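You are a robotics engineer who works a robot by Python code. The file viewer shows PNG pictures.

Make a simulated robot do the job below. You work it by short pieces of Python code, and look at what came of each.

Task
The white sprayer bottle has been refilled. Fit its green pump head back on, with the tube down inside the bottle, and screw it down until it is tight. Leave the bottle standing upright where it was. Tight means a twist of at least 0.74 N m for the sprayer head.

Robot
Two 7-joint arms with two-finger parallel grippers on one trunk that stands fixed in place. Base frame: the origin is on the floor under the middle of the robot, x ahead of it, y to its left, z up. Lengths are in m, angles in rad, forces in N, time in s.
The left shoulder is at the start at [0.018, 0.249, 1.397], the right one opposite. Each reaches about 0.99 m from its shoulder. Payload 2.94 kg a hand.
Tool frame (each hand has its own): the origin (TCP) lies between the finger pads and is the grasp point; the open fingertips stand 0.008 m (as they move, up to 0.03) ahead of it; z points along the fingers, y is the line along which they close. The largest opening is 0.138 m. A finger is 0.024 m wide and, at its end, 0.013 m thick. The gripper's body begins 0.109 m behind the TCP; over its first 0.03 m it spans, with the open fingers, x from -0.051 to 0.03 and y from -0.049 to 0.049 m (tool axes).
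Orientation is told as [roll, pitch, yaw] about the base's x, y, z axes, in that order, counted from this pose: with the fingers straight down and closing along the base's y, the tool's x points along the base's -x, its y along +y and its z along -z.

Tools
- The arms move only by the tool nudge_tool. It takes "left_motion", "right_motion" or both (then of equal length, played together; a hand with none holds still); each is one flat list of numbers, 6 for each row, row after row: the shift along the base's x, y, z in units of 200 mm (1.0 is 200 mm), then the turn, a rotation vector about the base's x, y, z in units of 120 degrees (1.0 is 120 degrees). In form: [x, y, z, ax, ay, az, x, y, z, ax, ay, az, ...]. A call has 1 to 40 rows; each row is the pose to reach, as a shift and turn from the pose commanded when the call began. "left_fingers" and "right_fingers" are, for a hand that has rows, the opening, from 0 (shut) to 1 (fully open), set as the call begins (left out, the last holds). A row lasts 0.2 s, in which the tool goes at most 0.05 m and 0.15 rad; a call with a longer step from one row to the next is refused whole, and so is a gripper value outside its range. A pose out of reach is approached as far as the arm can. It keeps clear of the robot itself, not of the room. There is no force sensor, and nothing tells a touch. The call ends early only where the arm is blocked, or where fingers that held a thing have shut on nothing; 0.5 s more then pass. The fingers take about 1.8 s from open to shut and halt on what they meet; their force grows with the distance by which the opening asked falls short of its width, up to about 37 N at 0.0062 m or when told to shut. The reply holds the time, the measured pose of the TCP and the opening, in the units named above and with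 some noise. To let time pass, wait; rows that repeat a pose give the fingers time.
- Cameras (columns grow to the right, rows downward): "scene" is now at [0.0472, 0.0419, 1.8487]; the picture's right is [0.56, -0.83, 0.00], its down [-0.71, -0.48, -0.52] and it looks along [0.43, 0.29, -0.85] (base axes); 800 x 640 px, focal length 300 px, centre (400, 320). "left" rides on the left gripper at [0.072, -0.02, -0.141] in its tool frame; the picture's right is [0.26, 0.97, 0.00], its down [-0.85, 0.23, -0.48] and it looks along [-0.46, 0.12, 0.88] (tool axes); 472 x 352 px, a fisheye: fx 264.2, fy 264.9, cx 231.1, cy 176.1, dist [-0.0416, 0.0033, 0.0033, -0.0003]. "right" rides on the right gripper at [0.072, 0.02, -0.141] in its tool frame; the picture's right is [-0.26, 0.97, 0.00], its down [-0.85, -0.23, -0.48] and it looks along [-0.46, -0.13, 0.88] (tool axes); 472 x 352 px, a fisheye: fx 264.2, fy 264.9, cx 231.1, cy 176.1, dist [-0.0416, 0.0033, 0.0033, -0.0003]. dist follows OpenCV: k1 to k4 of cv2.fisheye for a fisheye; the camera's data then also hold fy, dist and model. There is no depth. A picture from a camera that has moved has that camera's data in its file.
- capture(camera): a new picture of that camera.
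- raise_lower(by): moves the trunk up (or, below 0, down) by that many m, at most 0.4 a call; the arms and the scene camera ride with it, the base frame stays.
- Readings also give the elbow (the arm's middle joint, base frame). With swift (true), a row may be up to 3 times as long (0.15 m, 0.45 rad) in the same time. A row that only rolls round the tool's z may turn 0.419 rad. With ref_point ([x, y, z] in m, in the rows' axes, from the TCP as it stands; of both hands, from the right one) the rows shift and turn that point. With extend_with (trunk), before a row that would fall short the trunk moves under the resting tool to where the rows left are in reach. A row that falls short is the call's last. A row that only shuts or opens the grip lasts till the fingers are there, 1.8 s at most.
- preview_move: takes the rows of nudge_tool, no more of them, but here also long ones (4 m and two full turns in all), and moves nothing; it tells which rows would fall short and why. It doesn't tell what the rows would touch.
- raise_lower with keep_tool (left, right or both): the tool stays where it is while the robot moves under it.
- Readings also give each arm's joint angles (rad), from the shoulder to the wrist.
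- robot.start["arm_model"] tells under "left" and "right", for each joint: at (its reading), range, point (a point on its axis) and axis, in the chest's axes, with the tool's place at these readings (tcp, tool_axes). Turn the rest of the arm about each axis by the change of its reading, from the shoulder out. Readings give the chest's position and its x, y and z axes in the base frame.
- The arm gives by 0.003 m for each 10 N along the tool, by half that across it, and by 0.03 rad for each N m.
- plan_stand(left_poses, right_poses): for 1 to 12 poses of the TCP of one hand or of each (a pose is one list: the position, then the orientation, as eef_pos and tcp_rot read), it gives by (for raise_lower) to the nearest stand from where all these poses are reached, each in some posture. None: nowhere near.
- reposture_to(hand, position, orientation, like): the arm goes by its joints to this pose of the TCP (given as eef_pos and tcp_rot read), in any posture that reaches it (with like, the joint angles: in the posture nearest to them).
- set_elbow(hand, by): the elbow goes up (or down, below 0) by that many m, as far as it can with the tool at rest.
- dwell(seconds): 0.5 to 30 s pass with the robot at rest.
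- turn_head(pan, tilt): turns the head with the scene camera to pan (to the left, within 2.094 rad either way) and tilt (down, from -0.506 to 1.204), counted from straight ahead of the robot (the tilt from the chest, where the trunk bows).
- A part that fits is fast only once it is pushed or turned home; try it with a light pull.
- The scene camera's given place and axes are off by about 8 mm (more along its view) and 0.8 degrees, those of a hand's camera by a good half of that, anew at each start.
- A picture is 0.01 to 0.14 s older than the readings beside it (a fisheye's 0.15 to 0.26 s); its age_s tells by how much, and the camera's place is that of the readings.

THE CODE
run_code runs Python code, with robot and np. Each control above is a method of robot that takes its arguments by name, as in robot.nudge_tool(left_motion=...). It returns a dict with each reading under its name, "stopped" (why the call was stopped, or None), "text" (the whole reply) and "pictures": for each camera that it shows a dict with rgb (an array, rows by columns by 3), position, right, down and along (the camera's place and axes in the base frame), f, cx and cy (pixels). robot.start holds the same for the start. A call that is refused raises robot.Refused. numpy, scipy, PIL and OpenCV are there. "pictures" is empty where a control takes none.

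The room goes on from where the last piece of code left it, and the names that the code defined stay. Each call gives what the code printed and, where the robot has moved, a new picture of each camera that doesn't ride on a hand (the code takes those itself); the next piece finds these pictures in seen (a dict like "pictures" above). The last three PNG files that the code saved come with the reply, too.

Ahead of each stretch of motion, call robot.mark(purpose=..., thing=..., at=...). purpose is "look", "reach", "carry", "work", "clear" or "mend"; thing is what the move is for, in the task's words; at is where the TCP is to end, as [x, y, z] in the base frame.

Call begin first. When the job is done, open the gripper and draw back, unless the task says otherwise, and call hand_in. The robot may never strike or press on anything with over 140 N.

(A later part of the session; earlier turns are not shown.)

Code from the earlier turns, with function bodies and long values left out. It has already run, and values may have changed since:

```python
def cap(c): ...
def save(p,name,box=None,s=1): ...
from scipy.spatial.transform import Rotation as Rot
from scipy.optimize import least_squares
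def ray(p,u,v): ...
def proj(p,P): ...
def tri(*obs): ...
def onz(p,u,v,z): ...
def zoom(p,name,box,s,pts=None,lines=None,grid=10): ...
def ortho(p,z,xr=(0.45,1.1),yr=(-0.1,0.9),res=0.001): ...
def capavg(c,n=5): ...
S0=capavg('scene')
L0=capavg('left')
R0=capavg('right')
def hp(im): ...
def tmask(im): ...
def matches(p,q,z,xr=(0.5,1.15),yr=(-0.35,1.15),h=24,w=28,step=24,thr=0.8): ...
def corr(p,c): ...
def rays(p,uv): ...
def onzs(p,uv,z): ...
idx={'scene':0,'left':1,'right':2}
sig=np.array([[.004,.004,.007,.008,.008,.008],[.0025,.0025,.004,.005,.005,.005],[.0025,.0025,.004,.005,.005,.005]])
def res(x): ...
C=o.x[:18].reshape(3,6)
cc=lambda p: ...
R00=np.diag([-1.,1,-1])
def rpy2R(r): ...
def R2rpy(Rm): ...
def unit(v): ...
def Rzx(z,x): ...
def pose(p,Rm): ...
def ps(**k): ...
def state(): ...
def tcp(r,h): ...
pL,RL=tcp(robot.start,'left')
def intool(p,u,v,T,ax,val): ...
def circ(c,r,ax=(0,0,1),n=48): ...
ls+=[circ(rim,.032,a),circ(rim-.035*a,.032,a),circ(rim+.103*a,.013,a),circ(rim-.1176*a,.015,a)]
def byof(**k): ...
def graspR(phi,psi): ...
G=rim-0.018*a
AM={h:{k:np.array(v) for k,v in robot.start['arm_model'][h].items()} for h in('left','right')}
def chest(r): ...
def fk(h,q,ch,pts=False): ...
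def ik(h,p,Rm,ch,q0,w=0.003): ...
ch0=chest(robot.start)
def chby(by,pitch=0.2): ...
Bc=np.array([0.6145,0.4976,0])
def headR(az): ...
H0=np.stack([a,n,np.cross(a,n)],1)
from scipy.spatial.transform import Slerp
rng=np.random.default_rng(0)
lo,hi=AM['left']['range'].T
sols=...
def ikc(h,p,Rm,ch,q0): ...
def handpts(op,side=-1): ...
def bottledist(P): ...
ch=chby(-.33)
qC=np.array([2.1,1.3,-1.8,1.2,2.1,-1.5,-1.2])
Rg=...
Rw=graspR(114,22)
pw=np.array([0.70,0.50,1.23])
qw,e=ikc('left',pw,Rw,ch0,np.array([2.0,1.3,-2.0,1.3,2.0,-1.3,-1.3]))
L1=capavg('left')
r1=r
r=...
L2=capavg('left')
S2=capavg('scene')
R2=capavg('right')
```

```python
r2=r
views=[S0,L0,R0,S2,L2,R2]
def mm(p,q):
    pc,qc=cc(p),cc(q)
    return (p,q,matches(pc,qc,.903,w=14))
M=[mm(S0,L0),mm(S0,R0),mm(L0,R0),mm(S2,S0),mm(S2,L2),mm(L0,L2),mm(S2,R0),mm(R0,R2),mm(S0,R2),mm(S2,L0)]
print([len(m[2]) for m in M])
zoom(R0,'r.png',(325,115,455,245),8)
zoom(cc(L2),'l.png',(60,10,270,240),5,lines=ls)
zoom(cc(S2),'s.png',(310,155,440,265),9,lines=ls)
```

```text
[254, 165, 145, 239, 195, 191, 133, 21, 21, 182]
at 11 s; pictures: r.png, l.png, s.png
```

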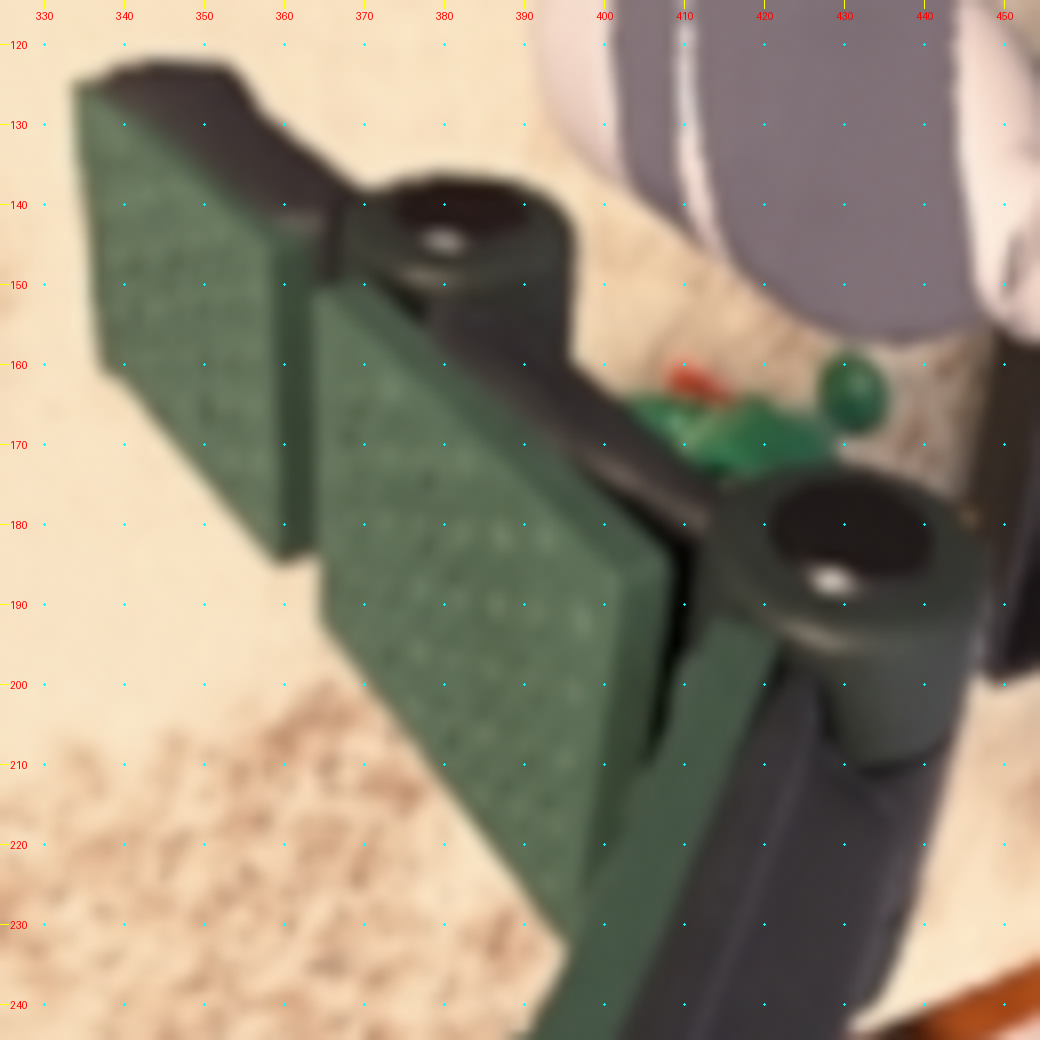

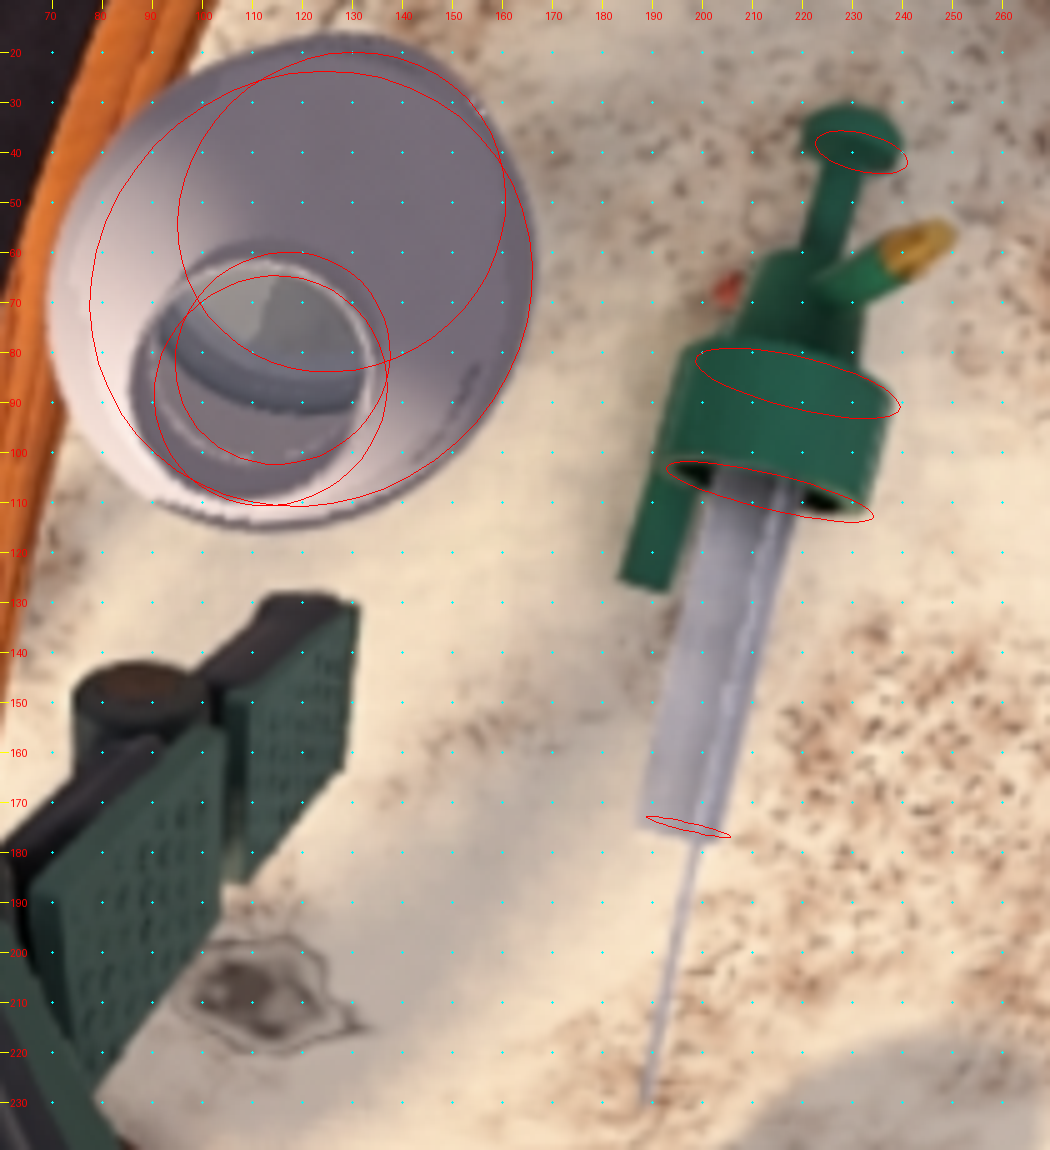

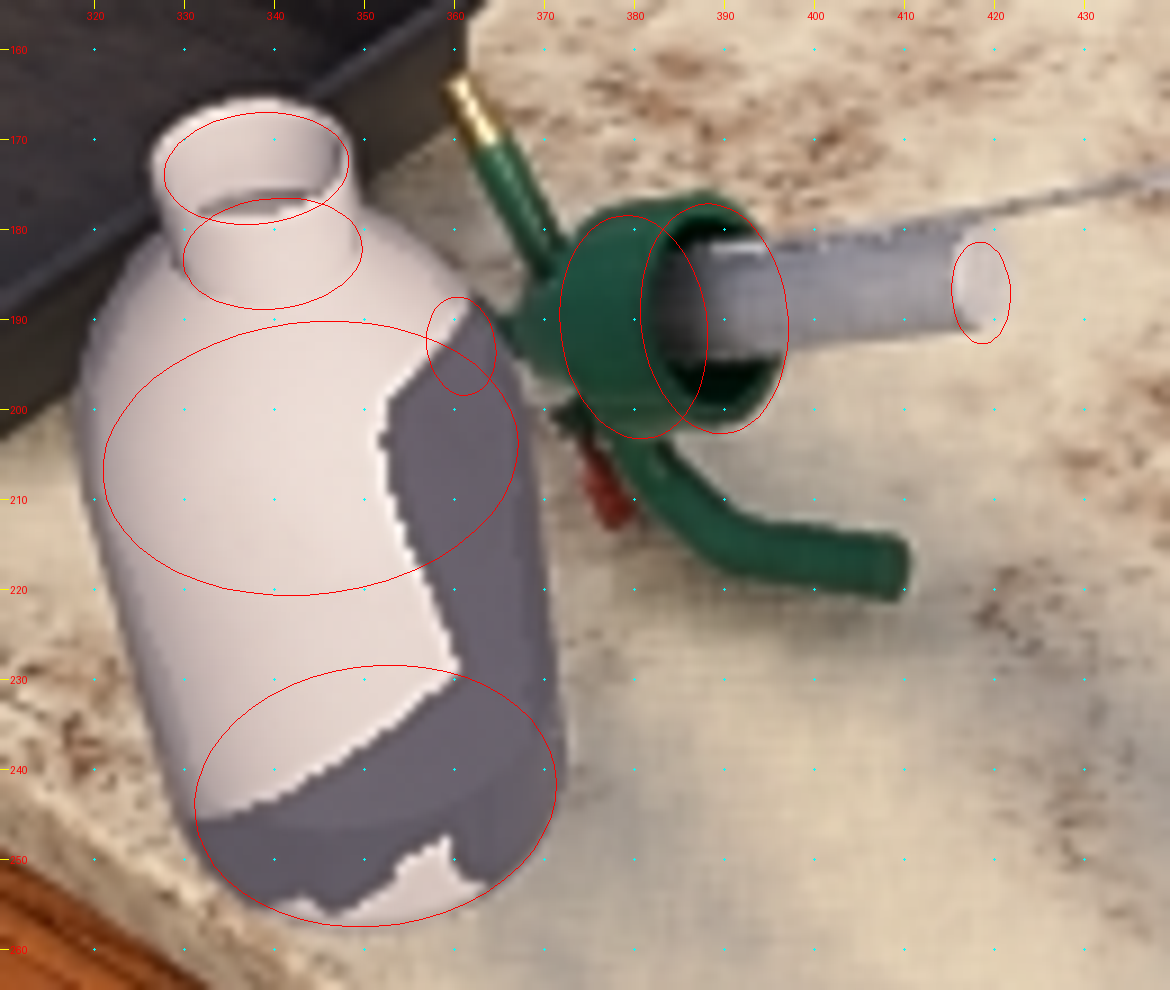

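```python
pR,RR0=tcp(robot.start,'right')
def toolcam(h,p0):
    s=-1 if h=='left' else 1
    # nominal camera in tool frame, averaged from readings
    out={k:[] for k in('position','right','down','along')}
    for p,rr in p0:
        t,Rm=rr
        out['position'].append(Rm.T@(p['position']-t))
        for k in('right','down','along'): out[k].append(Rm.T@p[k])
    q=dict(p0[0][0]);q.update({k:np.mean(v,0) for k,v in out.items()});return q
TC={'left':toolcam('left',[(L0,(pL,RL)),(L1,tcp(r1,'left')),(L2,tcp(r2,'left'))]),'right':toolcam('right',[(R0,(pR,RR0)),(R2,tcp(r2,'right'))])}
for h in TC: print({k:TC[h][k].round(4) for k in('position','right','down','along')})
FP=[('left',0,-1,131.5,130.5),('left',0,1,333.5,180),('left',1,-1,128.3,163.5),('left',1,1,319.5,207),('left',2,-1,109,152),('left',2,1,353,207),('left',3,-1,109,186),('left',3,1,334,236),('left',4,-1,44,183),('left',4,1,400,257.5),('left',5,-1,87,145.5),('left',5,1,368,211),
('right',0,1,333.7,125),('right',1,1,337,160),('right',2,1,358.5,145.5),('right',3,1,359.5,185),('right',4,1,431,180),('right',5,1,382,140.5),('right',0,-1,119.5,178.5),('right',1,-1,133.5,206.5)]
F0=np.array([[.012,.069,.008],[-.012,.069,.008],[.012,.069,-.028],[-.012,.069,-.028],[.014,.082,-.069],[.014,.08,-.03]])
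Fs=np.array([[.0007,.0004,.001],[.0007,.0004,.001],[.001,.0005,.003],[.001,.0005,.003],[.003,.003,.004],[.003,.003,.004]])
PT={'mouth':[(S0,383.4,246.8),(L0,185.6,192.0),(R0,456.3,146.8),(S2,337.2,171.8),(L2,109.6,85.6)],
'knob':[(L0,215.3,210.2),(R0,431,163.5),(L2,230.3,37.5)],
'nozzle':[(S0,393.5,231.5),(L0,207,232.8),(S2,360.3,163.3),(L2,248.5,56)],
'barrel':[(S0,434.5,250),(L0,131,215.5),(S2,418.7,185.2),(L2,195.3,176.7)],
'tube':[(S0,451,246),(L0,98.5,223.2),(L2,188.6,230.5)],
'handle':[(S0,427,267),(L0,152.5,193.2),(S2,409,217.7),(L2,188,126.5)],
'rim':[(S0,413,248.5),(L0,172.3,213),(S2,388.7,189),(L2,212.3,106.7)]}
def BA(views,M,PT,C0):
    nv=len(views);vi={id(v):i for i,v in enumerate(views)};names=list(PT)
    X0=np.array([tri(*[(cc(p),u,v) for p,u,v in PT[k]])[0] for k in names])
    def un(x): return x[:18].reshape(3,6),x[18],x[19:19+6*nv].reshape(nv,6),x[19+6*nv:37+6*nv].reshape(6,3),x[37+6*nv:].reshape(-1,3)
    def res(x):
        C,h,V,F,X=un(x);r=[(C/sig).ravel(),(V/[.0005,.0005,.0005,.0015,.0015,.0015]).ravel(),((F-F0)/Fs).ravel()]
        vs=[corr(v,C[idx[v['cam']]]+V[i]) for i,v in enumerate(views)]
        for hh,i,s,u,v in FP: r.append((proj(corr(TC[hh],C[idx[hh]]),F[i]*[1,s,1])[0]-[u,v])/1.)
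        for k,Xk in zip(names,X):
            for p,u,v in PT[k]: r.append((proj(vs[vi[id(p)]],Xk)[0]-[u,v])/.5)
        for p,q,m in M:
            if not m: continue
            m=np.array(m);r.append(((proj(vs[vi[id(p)]],onzs(vs[vi[id(q)]],m[:,1],h))-m[:,0])/0.6).ravel())
        return np.concatenate(r)
    o=least_squares(res,np.r_[C0.ravel(),.903,np.zeros(6*nv),F0.ravel(),X0.ravel()],loss='soft_l1',x_scale=0.01)
    C,h,V,F,X=un(o.x);sd=np.sqrt(np.diag(np.linalg.inv(o.jac.T@o.jac)))
    print(C.round(4),h,sd[18]);print(V.round(4));print(F.round(4))
    for k,x,s in zip(names,X,un(sd)[4]): print(k,x.round(4),s.round(4))
    return C,h,V,dict(zip(names,X))
C,HT,V,X=BA(views,M,PT,C)
```

```text
{'position': array([ 0.0729, -0.0202, -0.1414]), 'right': array([ 2.621e-01,  9.650e-01, -5.000e-04]), 'down': array([-0.8486,  0.2302, -0.4763]), 'along': array([-0.4595,  0.1253,  0.8793])}
{'position': array([ 0.0721,  0.0187, -0.142 ]), 'right': array([-2.623e-01,  9.650e-01, -6.000e-04]), 'down': array([-0.8483, -0.2309, -0.4764]), 'along': array([-0.4599, -0.1245,  0.8793])}
[[-0.0009  0.0016 -0.0075 -0.0061 -0.0048 -0.0005]
 [ 0.0004 -0.0008 -0.0022  0.0008 -0.0064  0.004 ]
 [ 0.0047 -0.0008  0.0092  0.0013 -0.0021 -0.0027]] 0.9030204821911855 0.001323584212940574
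[[ 0.0001 -0.0001  0.0001 -0.0002 -0.0001 -0.    ]
 [-0.0001  0.0002 -0.001   0.     -0.0017 -0.0003]
 [ 0.0021  0.0004 -0.0001 -0.0003  0.0006 -0.0004]
 [-0.0001  0.0001 -0.0001  0.0001 -0.0001  0.    ]
 [-0.0003 -0.0006  0.0006  0.0002  0.0001  0.0006]
 [-0.0004 -0.0002  0.      0.0002 -0.0008  0.0005]]
[[ 0.0114  0.069   0.0074]
 [-0.0122  0.069   0.0077]
 [ 0.0124  0.069  -0.0278]
 [-0.0111  0.0693 -0.0257]
 [ 0.0137  0.0822 -0.0694]
 [ 0.0123  0.0826 -0.0275]]
mouth [0.6132 0.5002 1.1154] [0.0008 0.0007 0.0014]
knob [0.7615 0.5785 0.9422] [0.0015 0.0011 0.0027]
nozzle [0.7621 0.5645 1.0367] [0.0013 0.001  0.002 ]
barrel [0.7608 0.3792 1.0449] [0.0013 0.0012 0.0019]
tube [0.7605 0.3198 1.0983] [0.0013 0.0014 0.0019]
handle [0.7611 0.4059 0.9321] [0.0015 0.0011 0.0021]
rim [0.762  0.4729 0.9961] [0.0013 0.001  0.0019]
at 11 s; pictures: none, as the robot has not moved
```

```python
rim=X['rim'].copy();rim[0]=0.7615;a=unit(X['barrel']-X['knob']);n=unit(np.cross([-1,0,0],a));n*=np.sign(n[2])
H0=np.stack([a,n,np.cross(a,n)],1)
HP={k:H0.T@(X[k]-rim) for k in X if k!='mouth'};print({k:v.round(4) for k,v in HP.items()})
Bc=np.array([*X['mouth'][:2],0]);ZM=X['mouth'][2]
G=rim-0.019*a
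CMD={h:tcp(r2,h) for h in('left','right')}
last=r2
def rows(h,path):
    p0,R0_=CMD[h];out=[]
    for p,Rm in path: out+=list((np.array(p)-p0)/.2)+list(Rot.from_matrix(Rm@R0_.T).as_rotvec()/np.radians(120))
    return [float(v) for v in out]
def args(L,R):
    k={}
    if L: k['left_motion']=rows('left',L)
    if R: k['right_motion']=rows('right',R)
    return k
def steps(h,path):
    P=[CMD[h]]+list(path)
    return round(max(np.linalg.norm(P[i+1][0]-P[i][0]) for i in range(len(path))),4),round(max(Rot.from_matrix(P[i+1][1]@P[i][1].T).magnitude() for i in range(len(path))),3)
def prev(L=None,R=None):
    print('steps',L and steps('left',L),R and steps('right',R))
    print(robot.preview_move(**args(L,R))['text'])
def go(L=None,R=None,lf=None,rf=None,quiet=False):
    global last
    k=args(L,R)
    if lf is not None: k['left_fingers']=lf
    if rf is not None: k['right_fingers']=rf
    r=robot.nudge_tool(**k);last=r
    if L: CMD['left']=(np.array(L[-1][0]),L[-1][1])
    if R: CMD['right']=(np.array(R[-1][0]),R[-1][1])
    if not quiet or r['stopped']: print(r['text'])
    for h in('left','right'):
        p,Rm=tcp(r,h);print(h,'err',(p-CMD[h][0]).round(4),Rot.from_matrix(Rm@CMD[h][1].T).as_rotvec().round(3),r[h+'_opening'])
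    return r
def ease(N,k=0.25):
    t=np.linspace(0,1,2001);v=np.minimum(1,np.minimum(t,1-t)/k+.15);s=np.cumsum(v);s=(s-s[0])/(s[-1]-s[0])
    return np.interp(np.arange(1,N+1)/N,t,s)
def bez(P,t):
    P=[np.array(p,float) for p in P]
    while len(P)>1: P=[P[i]*(1-t)+P[i+1]*t for i in range(len(P)-1)]
    return P[0]
def slerp(A,B,t): return Rot.from_rotvec(np.clip(t,0,1)*Rot.from_matrix(B@A.T).as_rotvec()).as_matrix()@A
Rg=graspR(114,9);ppre=G-.085*Rg[:,2]
A=np.radians(50);Rb=Rzx([np.cos(A),np.sin(A),-np.tan(np.radians(3))],[0,0,1]);pb=Bc+[0,0,.968]+.005*Rb[:,2]
pbpre=pb-.10*Rb[:,2]
N=23
PL=[(bez([CMD['left'][0],ppre-.05*Rg[:,2],ppre],t),slerp(CMD['left'][1],Rg,t**1.5)) for t in ease(N)]
PR=[(bez([CMD['right'][0],pbpre-.14*Rb[:,2]+[0,0,.04],pbpre],t),slerp(CMD['right'][1],Rb,t)) for t in ease(N)]
prev(PL,PR)
for p,Rm in PR[::2]:
    P=p+handpts(.138,1)@Rm.T;m=P[:,0]>.49;print(p.round(3),P[m,2].min().round(3) if m.any() else None,bottledist(P))
print([bottledist(p+handpts(.1)@Rm.T) for p,Rm in PL[::3]])
prev(PL[::2]+[(G-.011*Rg[:,2],Rg)],PR[::2]+[(pb,Rb)])
```

```text
{'knob': array([-0.1186,  0.0004,  0.0004]), 'nozzle': array([-0.0628,  0.0781, -0.0004]), 'barrel': array([0.1056, 0.0004, 0.0004]), 'tube': array([0.1829, 0.0206, 0.0005]), 'handle': array([ 0.0302, -0.0876,  0.0003]), 'rim': array([-0.    ,  0.    , -0.0005])}
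steps (np.float64(0.011), 0.016) (np.float64(0.0259), 0.134)
every row is in reach
[0.429 0.058 1.019] None 0.3313
[0.433 0.086 1.019] 1.13 0.3053
[0.44  0.131 1.018] 1.115 0.2638
[0.45  0.181 1.016] 1.031 0.2178
[0.461 0.227 1.013] 1.032 0.1765
[0.473 0.27  1.009] 1.03 0.1411
[0.487 0.309 1.004] 1.023 0.1128
[0.501 0.344 0.998] 0.999 0.0914
[0.517 0.376 0.991] 0.987 0.0751
[0.534 0.403 0.982] 0.957 0.0609
[0.546 0.42  0.976] 0.937 0.053
[0.552 0.428 0.973] 0.928 0.0496
[np.float64(0.0716), np.float64(0.0548), np.float64(0.0366), np.float64(0.0347), np.float64(0.0244), np.float64(0.0174), np.float64(0.0161), np.float64(0.0153)]
steps (np.float64(0.074), 0.032) (np.float64(0.1), 0.267)
every row is in reach
at 11 s; pictures: scene
```

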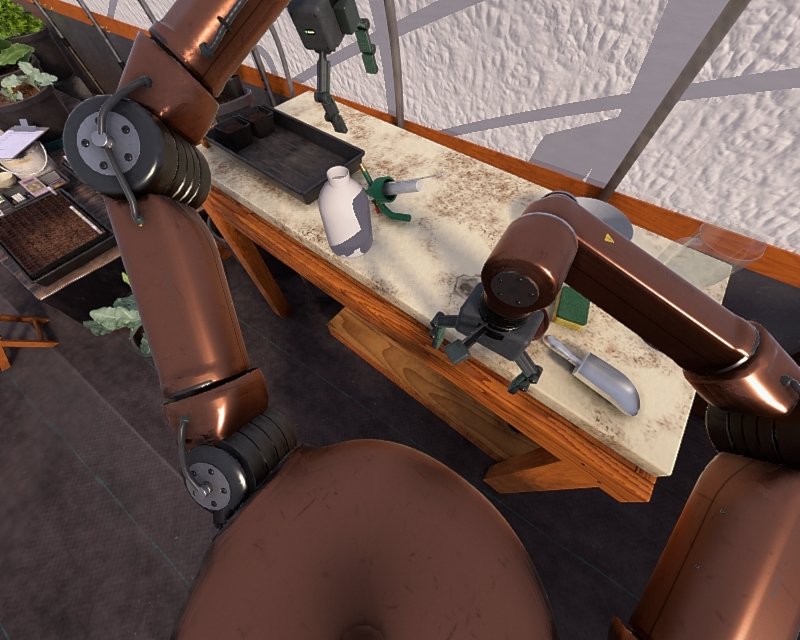

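```python
robot.mark(purpose='reach',thing='green pump head',at=ppre.tolist())
r3=go(PL,PR,lf=0.62)
L3=capavg('left');S3=capavg('scene');R3=capavg('right')
def bottlelines(B=None,zm=None):
    B=Bc if B is None else B;zm=ZM if zm is None else zm
    return [circ(B+[0,0,z],r) for z,r in[(0.915,.06),(1.035,.06),(zm-.024,.0235),(zm,.0235)]]
def headlines(o,H):
    aa,nn=H[:,0],H[:,1]
    W=lambda k:o+H@HP[k]
    return [circ(o,.032,aa),circ(o-.036*aa,.032,aa),circ(o+.1056*aa,.013,aa),circ(o-.1186*aa,.016,aa),[o+.1056*aa+.0145*nn,W('tube')],[o-.05*aa+.02*nn,W('nozzle')],circ(W('handle'),.009,aa)]
ls=bottlelines()+headlines(rim,H0)
pg=G-.011*Rg[:,2]
ls2=ls+[[pg+Rg@[x,s*.032,z] for x,z in[(-.012,-.007),(.012,-.007),(.012,.029),(-.012,.029),(-.012,-.007)]] for s in(1,-1)]
zoom(cc(L3),'l.png',(0,0,472,352),2.5,lines=ls2,grid=20)
zoom(cc(R3),'r.png',(0,0,472,352),2.5,lines=ls,grid=20)
```

```text
time_s: 17.8
left_eef_pos: [0.7486, 0.4938, 1.0702]
left_tcp_rot: [0.144, -0.06, -1.509]
left_opening: 0.0859
left_joint angles: [2.183, 1.199, -1.843, 0.939, 2.072, -1.599, -1.365]
left_elbow: [0.3628, 0.4569, 1.2504]
right_eef_pos: [0.552, 0.4269, 0.9723]
right_tcp_rot: [0.046, 1.52, -2.222]
right_opening: 0.1382
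right_joint angles: [2.19, 0.052, -1.969, 1.583, -0.093, -1.025, -0.684]
right_elbow: [0.4314, -0.0648, 1.1751]
left joints allow a turn about the tool's z of: [1.571, -4.538]
right joints allow a turn about the tool's z of: [3.316, -3.316]
trunk travel left (down, up): [-0.227, 0.507]
chest position: [0.0687, -0.0005, 1.0546]
chest axes: [[0.9819, -0.0001, -0.1895], [0.0, 1.0, -0.0005], [0.1895, 0.0005, 0.9819]]
head pan, tilt: [0.595, 1.025]
left err [-0.0007 -0.0004 -0.0012] [ 0.001 -0.003  0.001] 0.0859
right err [-0.0002 -0.0007 -0.0007] [-0.    -0.003  0.001] 0.1382
at 18 s; pictures: scene, l.png, r.png
```

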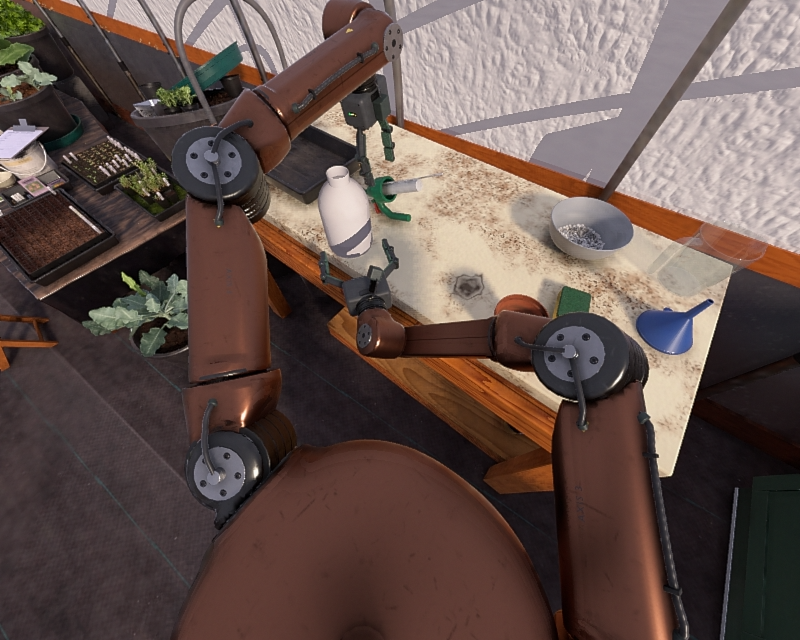

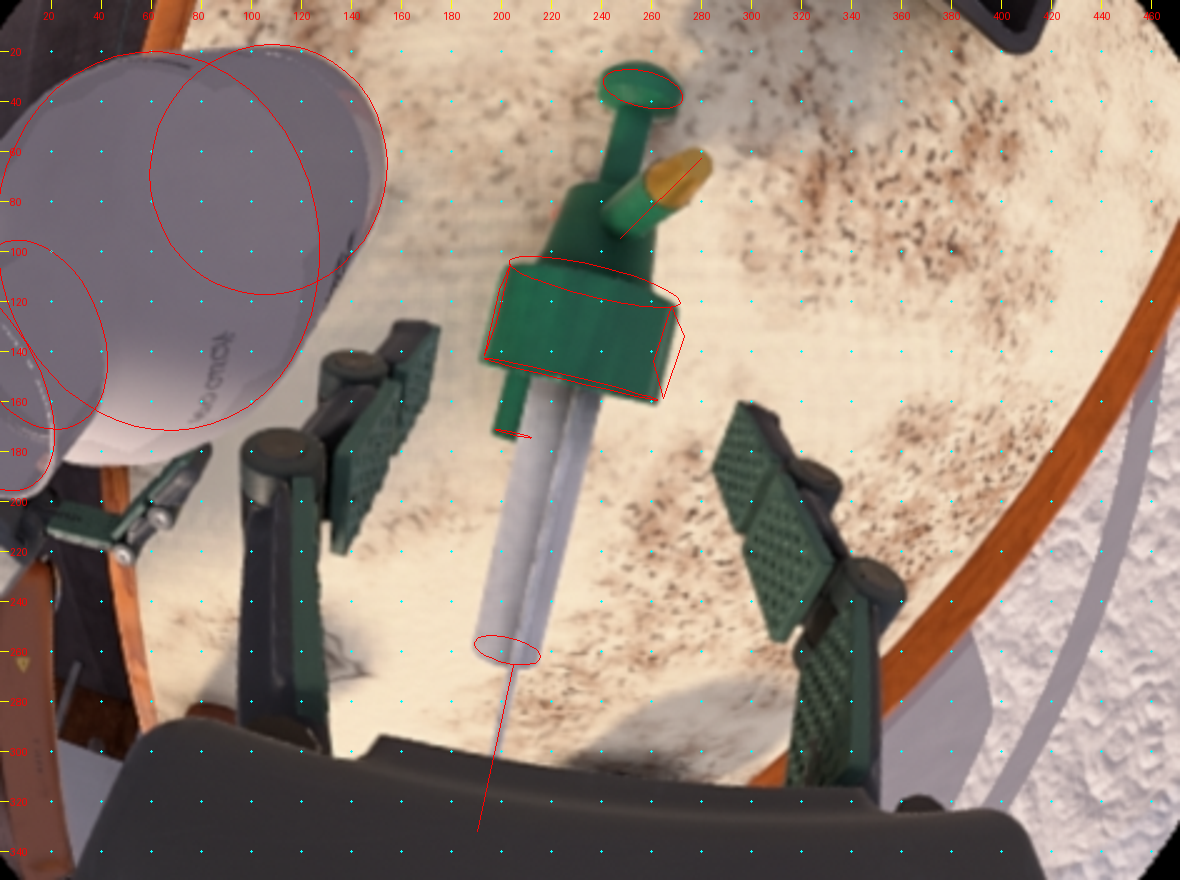

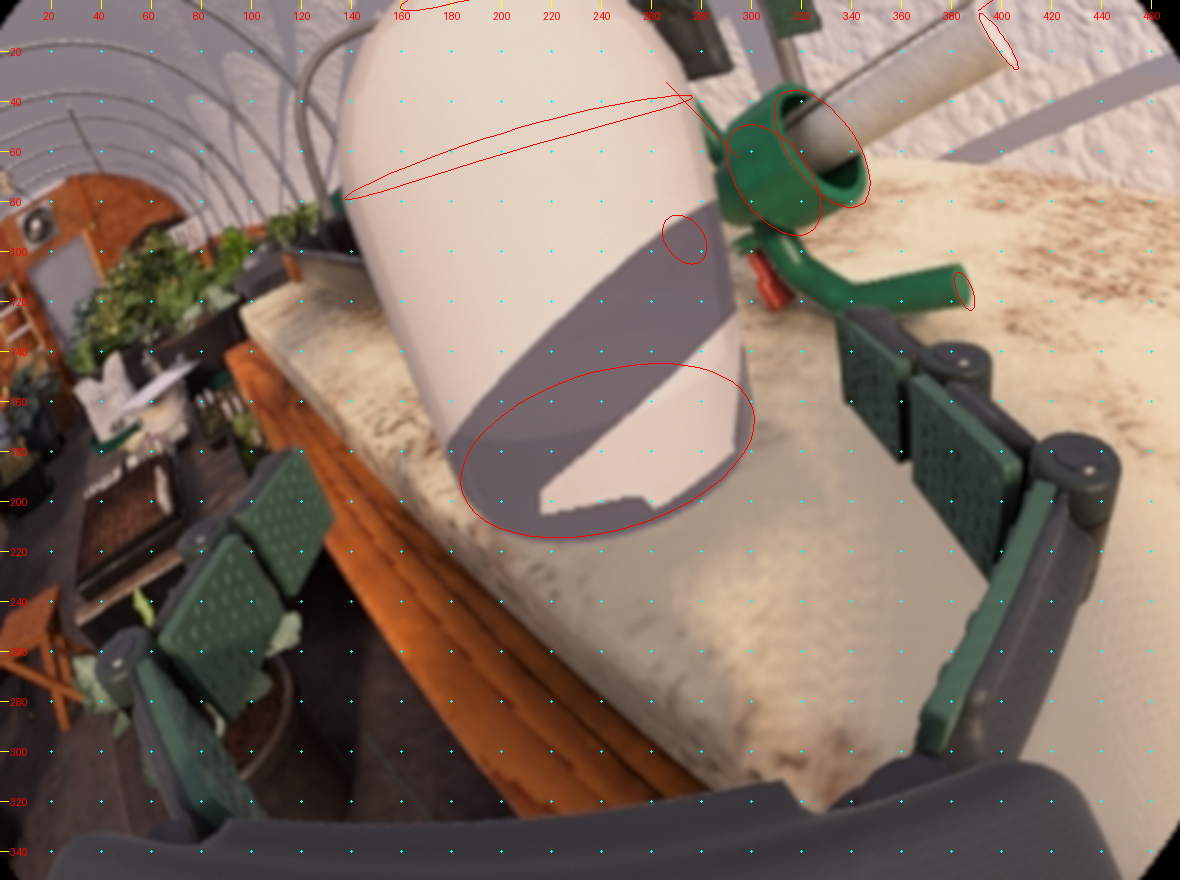

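```python
G=rim-0.018*a;pg=G-.011*Rg[:,2]+[0.0003,0,0.0008]
def line(h,p,Rm=None,N=6):
    p0,R0_=CMD[h];Rm=R0_ if Rm is None else Rm
    return [(p0*(1-t)+np.array(p)*t,slerp(R0_,Rm,t)) for t in ease(N)]
robot.mark(purpose='reach',thing='green pump head',at=pg.tolist())
r=go(line('left',pg,Rg,6),quiet=True)
if r['stopped'] is None:
    r4=go([CMD['left']],lf=0)
L4=capavg('left');S4=capavg('scene');R4=capavg('right')
zoom(cc(L4),'l.png',(0,0,472,352),2.5,lines=ls,grid=20)
zoom(cc(R4),'r.png',(120,0,420,230),4,lines=ls,grid=20)
```

```text
left err [-0.0004 -0.0016 -0.0016] [ 0.001 -0.003  0.001] 0.0859
right err [-0.0008 -0.001   0.0009] [-0.003 -0.001  0.003] 0.1382
time_s: 20.9
left_eef_pos: [0.7597, 0.4884, 0.9986]
left_tcp_rot: [0.142, -0.061, -1.51]
left_opening: 0.0644
left_joint angles: [2.105, 1.22, -1.888, 1.054, 2.087, -1.443, -1.326]
left_elbow: [0.3648, 0.4709, 1.2328]
right_eef_pos: [0.5515, 0.4267, 0.9737]
right_tcp_rot: [0.047, 1.517, -2.219]
right_opening: 0.1382
right_joint angles: [2.189, 0.051, -1.969, 1.581, -0.094, -1.025, -0.682]
right_elbow: [0.4336, -0.0657, 1.1763]
left joints allow a turn about the tool's z of: [1.745, -4.538]
trunk travel left (down, up): [-0.227, 0.507]
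chest position: [0.0677, -0.0, 1.0571]
chest axes: [[0.9821, -0.0001, -0.1881], [0.0, 1.0, -0.0005], [0.1881, 0.0005, 0.9821]]
head pan, tilt: [0.595, 1.025]
left err [-0.0006 -0.0011 -0.001 ] [ 0.    -0.001 -0.   ] 0.0644
right err [-0.0007 -0.0009  0.0007] [-0.003 -0.001  0.003] 0.1382
at 21 s; pictures: scene, l.png, r.png
```

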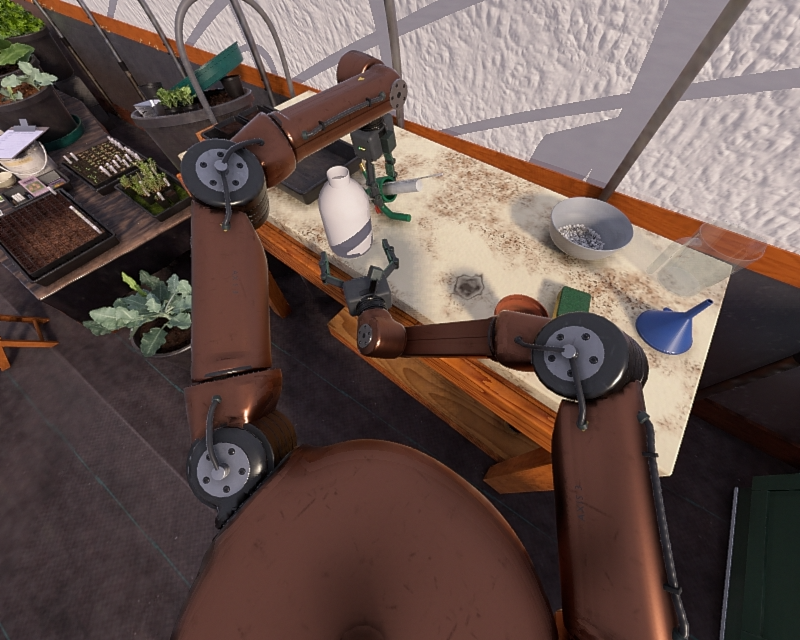

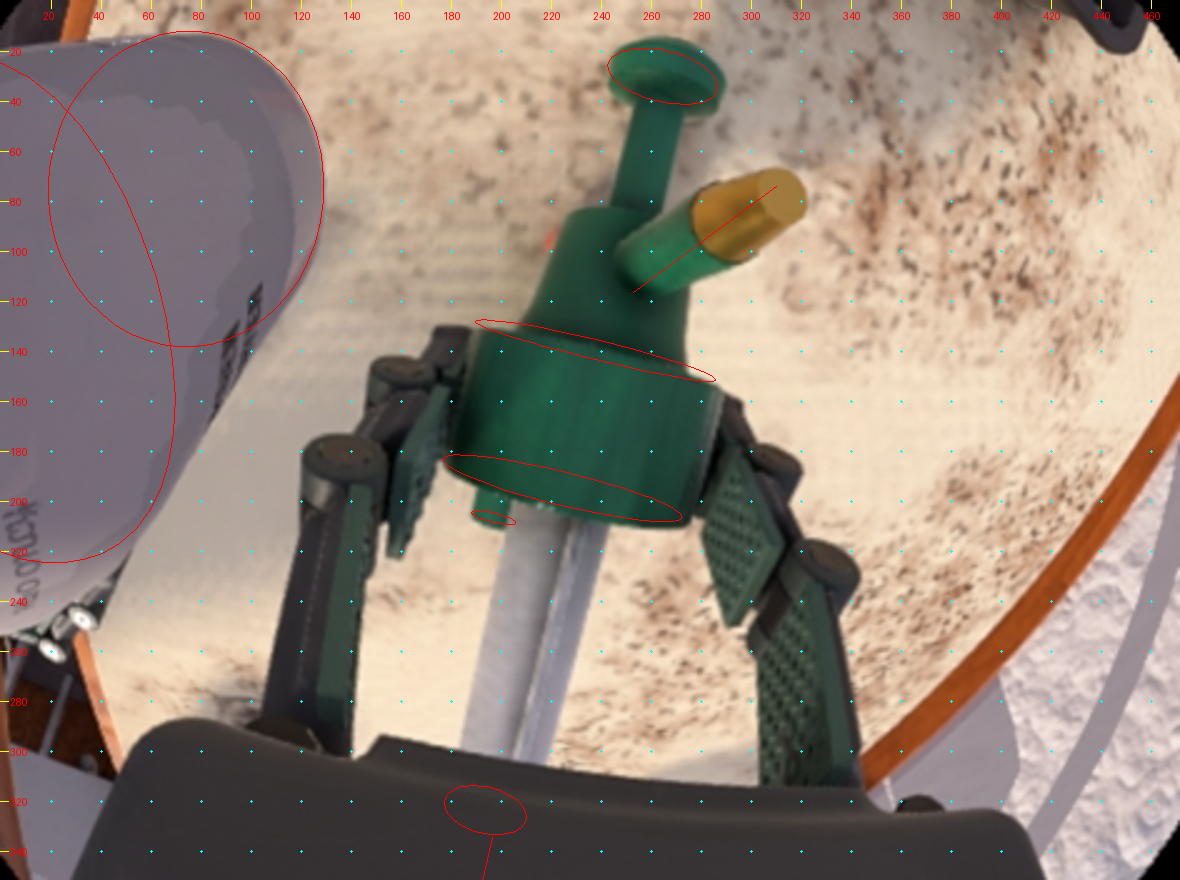

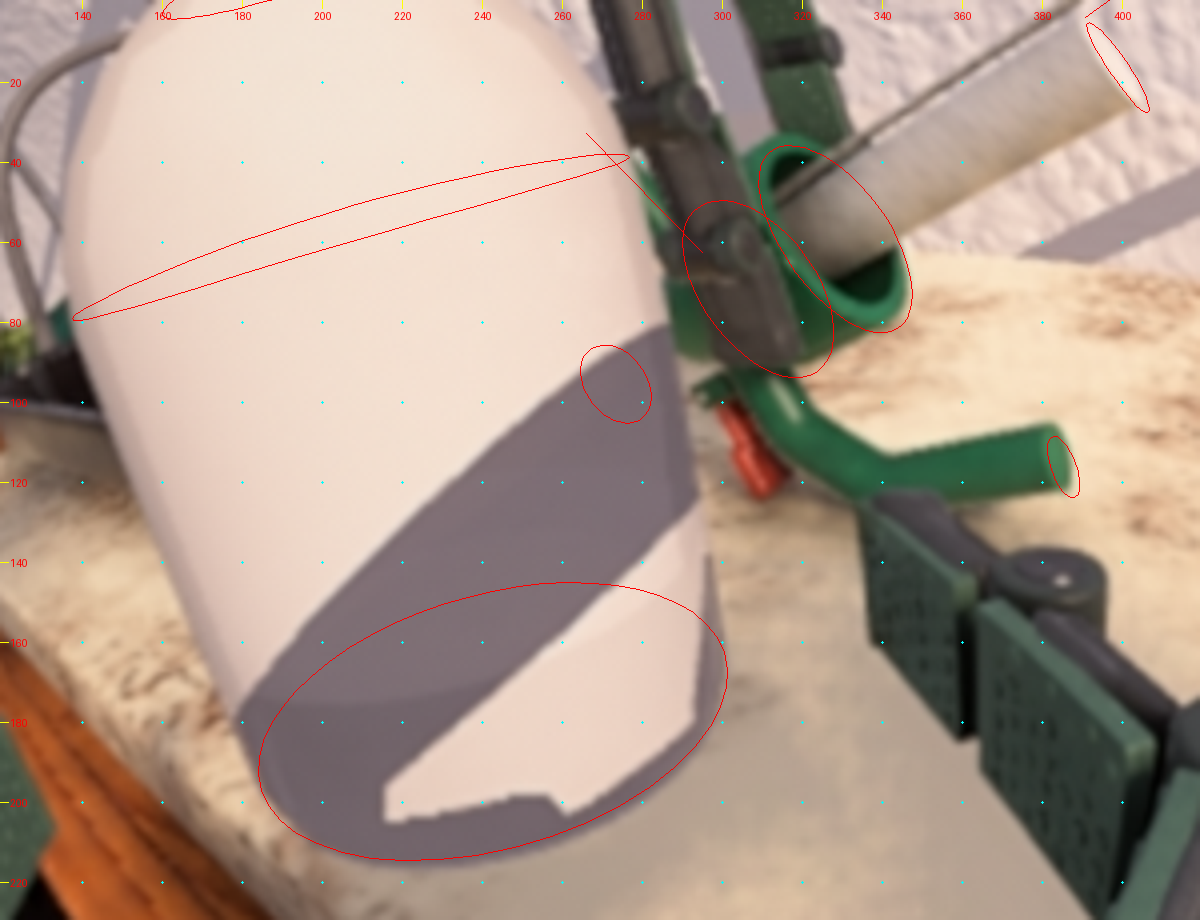

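```python
p4,R4t=tcp(r4,'left');Ht=R4t.T@H0;ot=R4t.T@(rim-p4);ot[1]=0;print(Ht.round(3),ot.round(4))
hp_=np.array([[.183,.021,0],[.145,.018,0],[.105,.015,0],[.105,-.015,0],[.05,0,0],[.03,-.098,0],[.03,-.078,0],[-.03,-.07,0],[-.07,-.06,0],[-.063,.08,0],[-.128,0,0],[0,.033,0],[0,-.033,0],[0,0,.033],[0,0,-.033]])
def headw(p,Rm): return p+Rm@ot,Rm@Ht
def toolfor(o,H): 
    Rm=H@Ht.T;return o-Rm@ot,Rm
ch=chest(r4);q4=np.array(r4['left_joint angles'])
def track(h,path,q,w=0.002):
    Q=[]
    for p,Rm in path:
        q,e=ik(h,p,Rm,ch,q,w);Q.append(np.r_[q,e])
    return np.array(Q)
def carry(az,N=30):
    H=headR(az);o=Bc+[0,0,ZM+.183+.02]-.012*H[:,1];pe,Re=toolfor(o,H)
    p0=CMD['left'][0];out=[]
    for t in ease(N,.2):
        s=np.clip((t-.1)/.9,0,1);s=s*s/(s+.08)*1.08
        out.append((bez([p0,p0+[-.005,0,.25],[.70,.56,1.35],pe],t),slerp(Rg,Re,s)))
    return out
for az in(130,145):
    PL=carry(az);Q=track('left',PL,q4);print(az)
    for (p,Rm),q in list(zip(PL,Q))[1::2]:
        o,H=headw(p,Rm);P=o+hp_@H.T
        print(p.round(2),q.round(2),bottledist(P),bottledist(p+handpts(.065)@Rm.T),P[0].round(2))
    prev(PL+[(PL[-1][0]-[0,0,.11],PL[-1][1]),(PL[-1][0]-[0,0,.225],PL[-1][1])])
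# bottle silhouette in right camera
Rc=cc(R4)
for uv in[(150,110),(165,146),(178,180),(289.5,90),(295,125),(299,152)]:
    o,d=ray(Rc,*uv);d2=unit(d[:2]);v=Bc[:2]-o[:2];print(uv,round(d2[0]*v[1]-d2[1]*v[0],4),round(o[2]+d[2]*(v@d2)/np.linalg.norm(d[:2]),3))
```

```text
[[-0.913  0.402  0.063]
 [ 0.001  0.157 -0.988]
 [-0.407 -0.902 -0.144]] [-0.0154  0.      0.0035]
130
[0.76 0.49 1.02] [ 2.12  1.2  -1.88  1.    2.09 -1.48 -1.35  0.  ] 0.057 0.0275 [0.76 0.32 1.12]
[0.76 0.49 1.05] [ 2.15  1.17 -1.86  0.91  2.09 -1.56 -1.38  0.  ] 0.0564 0.0328 [0.76 0.32 1.15]
[0.75 0.49 1.1 ] [ 2.22  1.19 -1.86  0.9   2.06 -1.59 -1.42  0.  ] 0.0671 0.046 [0.74 0.32 1.2 ]
[0.75 0.5  1.15] [ 2.32  1.32 -1.85  1.12  1.97 -1.48 -1.43  0.  ] 0.0844 0.0643 [0.71 0.32 1.23]
[0.74 0.5  1.19] [ 2.4   1.46 -1.83  1.33  1.86 -1.35 -1.47  0.  ] 0.0944 0.0765 [0.67 0.33 1.25]
[0.73 0.51 1.22] [ 2.44  1.6  -1.8   1.5   1.76 -1.21 -1.55  0.  ] 0.1115 0.0954 [0.63 0.35 1.25]
[0.72 0.51 1.25] [ 2.45  1.73 -1.77  1.63  1.69 -1.05 -1.66  0.  ] 0.1305 0.1157 [0.6  0.37 1.24]
[0.71 0.52 1.28] [ 2.45  1.85 -1.76  1.72  1.68 -0.86 -1.83  0.  ] 0.1286 0.1354 [0.57 0.39 1.23]
[0.7  0.52 1.3 ] [ 2.45  1.94 -1.77  1.77  1.76 -0.65 -2.09  0.  ] 0.1226 0.1442 [0.56 0.42 1.21]
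[0.68 0.52 1.31] [ 2.49  2.01 -1.81  1.76  2.05 -0.5  -2.53  0.  ] 0.1003 0.143 [0.55 0.44 1.19]
[0.67 0.52 1.33] [ 2.95  2.1  -2.19  1.73  2.3  -0.5  -2.98  0.01] 0.0733 0.1429 [0.56 0.47 1.17]
[0.65 0.52 1.33] [ 2.95  2.21 -2.15  1.89  2.18 -0.41 -2.98  0.06] 0.0483 0.1436 [0.57 0.49 1.16]
[0.63 0.51 1.33] [ 2.95  2.28 -2.15  2.03  2.05 -0.28 -2.98  0.11] 0.0306 0.1443 [0.59 0.5  1.14]
[0.62 0.5  1.33] [ 2.95  2.31 -2.19  2.13  1.94 -0.15 -2.98  0.14] 0.0264 0.1404 [0.6  0.51 1.14]
[0.62 0.5  1.33] [ 2.95  2.32 -2.23  2.17  1.86 -0.07 -2.98  0.16] 0.0269 0.1374 [0.61 0.51 1.14]
steps (np.float64(0.115), 0.129) None
left hand would fall short: row 23, 24, 25, 26, 27, 28, 29, 30, 31, 32 (row 23: joint 1, 7 at its end (1 is at the shoulder); short by 0.009 m and 0.157 rad; another posture of the arm reaches the last pose; with extend_with the robot looks for a place from which the rows are in reach)
145
[0.76 0.49 1.02] [ 2.12  1.2  -1.88  1.    2.09 -1.48 -1.35  0.  ] 0.057 0.0275 [0.76 0.32 1.12]
[0.76 0.49 1.05] [ 2.15  1.17 -1.86  0.91  2.09 -1.56 -1.38  0.  ] 0.0564 0.0328 [0.76 0.32 1.15]
[0.75 0.49 1.1 ] [ 2.22  1.18 -1.86  0.9   2.06 -1.6  -1.41  0.  ] 0.0672 0.0459 [0.75 0.32 1.2 ]
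[0.75 0.5  1.15] [ 2.33  1.3  -1.86  1.11  1.96 -1.5  -1.42  0.  ] 0.0845 0.0641 [0.71 0.32 1.23]
[0.74 0.5  1.19] [ 2.41  1.43 -1.85  1.32  1.83 -1.38 -1.44  0.  ] 0.0946 0.0771 [0.67 0.33 1.24]
[0.73 0.51 1.22] [ 2.46  1.56 -1.83  1.5   1.7  -1.26 -1.49  0.  ] 0.1118 0.0963 [0.64 0.34 1.24]
[0.72 0.51 1.25] [ 2.49  1.69 -1.81  1.65  1.58 -1.12 -1.56  0.  ] 0.1309 0.1168 [0.61 0.36 1.24]
[0.71 0.52 1.28] [ 2.49  1.81 -1.8   1.77  1.49 -0.95 -1.67  0.  ] 0.1267 0.1366 [0.59 0.38 1.23]
[0.7  0.52 1.3 ] [ 2.48  1.93 -1.8   1.86  1.43 -0.74 -1.8   0.  ] 0.1201 0.1481 [0.57 0.4  1.21]
[0.68 0.52 1.31] [ 2.47  2.02 -1.83  1.91  1.45 -0.51 -2.01  0.  ] 0.0985 0.1462 [0.57 0.43 1.19]
[0.67 0.52 1.33] [ 2.52  2.09 -1.88  1.91  1.71 -0.32 -2.43  0.  ] 0.0713 0.1453 [0.57 0.46 1.17]
[0.65 0.52 1.33] [ 2.95  2.19 -2.2   1.89  2.03 -0.34 -2.98  0.01] 0.0468 0.1452 [0.58 0.48 1.16]
[0.63 0.51 1.33] [ 2.95  2.27 -2.21  2.02  1.89 -0.21 -2.98  0.05] 0.0304 0.1452 [0.59 0.49 1.14]
[0.62 0.5  1.33] [ 2.95  2.31 -2.25  2.1   1.77 -0.09 -2.98  0.08] 0.0267 0.1405 [0.6  0.5  1.14]
[0.62 0.5  1.33] [ 2.95  2.31 -2.29  2.13  1.7  -0.02 -2.98  0.09] 0.0269 0.1374 [0.61 0.51 1.14]
steps (np.float64(0.115), 0.123) None
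left hand would fall short: row 25, 26, 27, 28, 29, 30, 31, 32 (row 25: joint 1, 7 at its end (1 is at the shoulder); short by 0.008 m and 0.14 rad; another posture of the arm reaches the last pose; with extend_with the robot looks for a place from which the rows are in reach)
(150, 110) -0.0592 1.007
(165, 146) -0.0585 0.972
(178, 180) -0.0594 0.937
(289.5, 90) 0.061 0.99
(295, 125) 0.0601 0.957
(299, 152) 0.0598 0.93
at 21 s; pictures: scene
```

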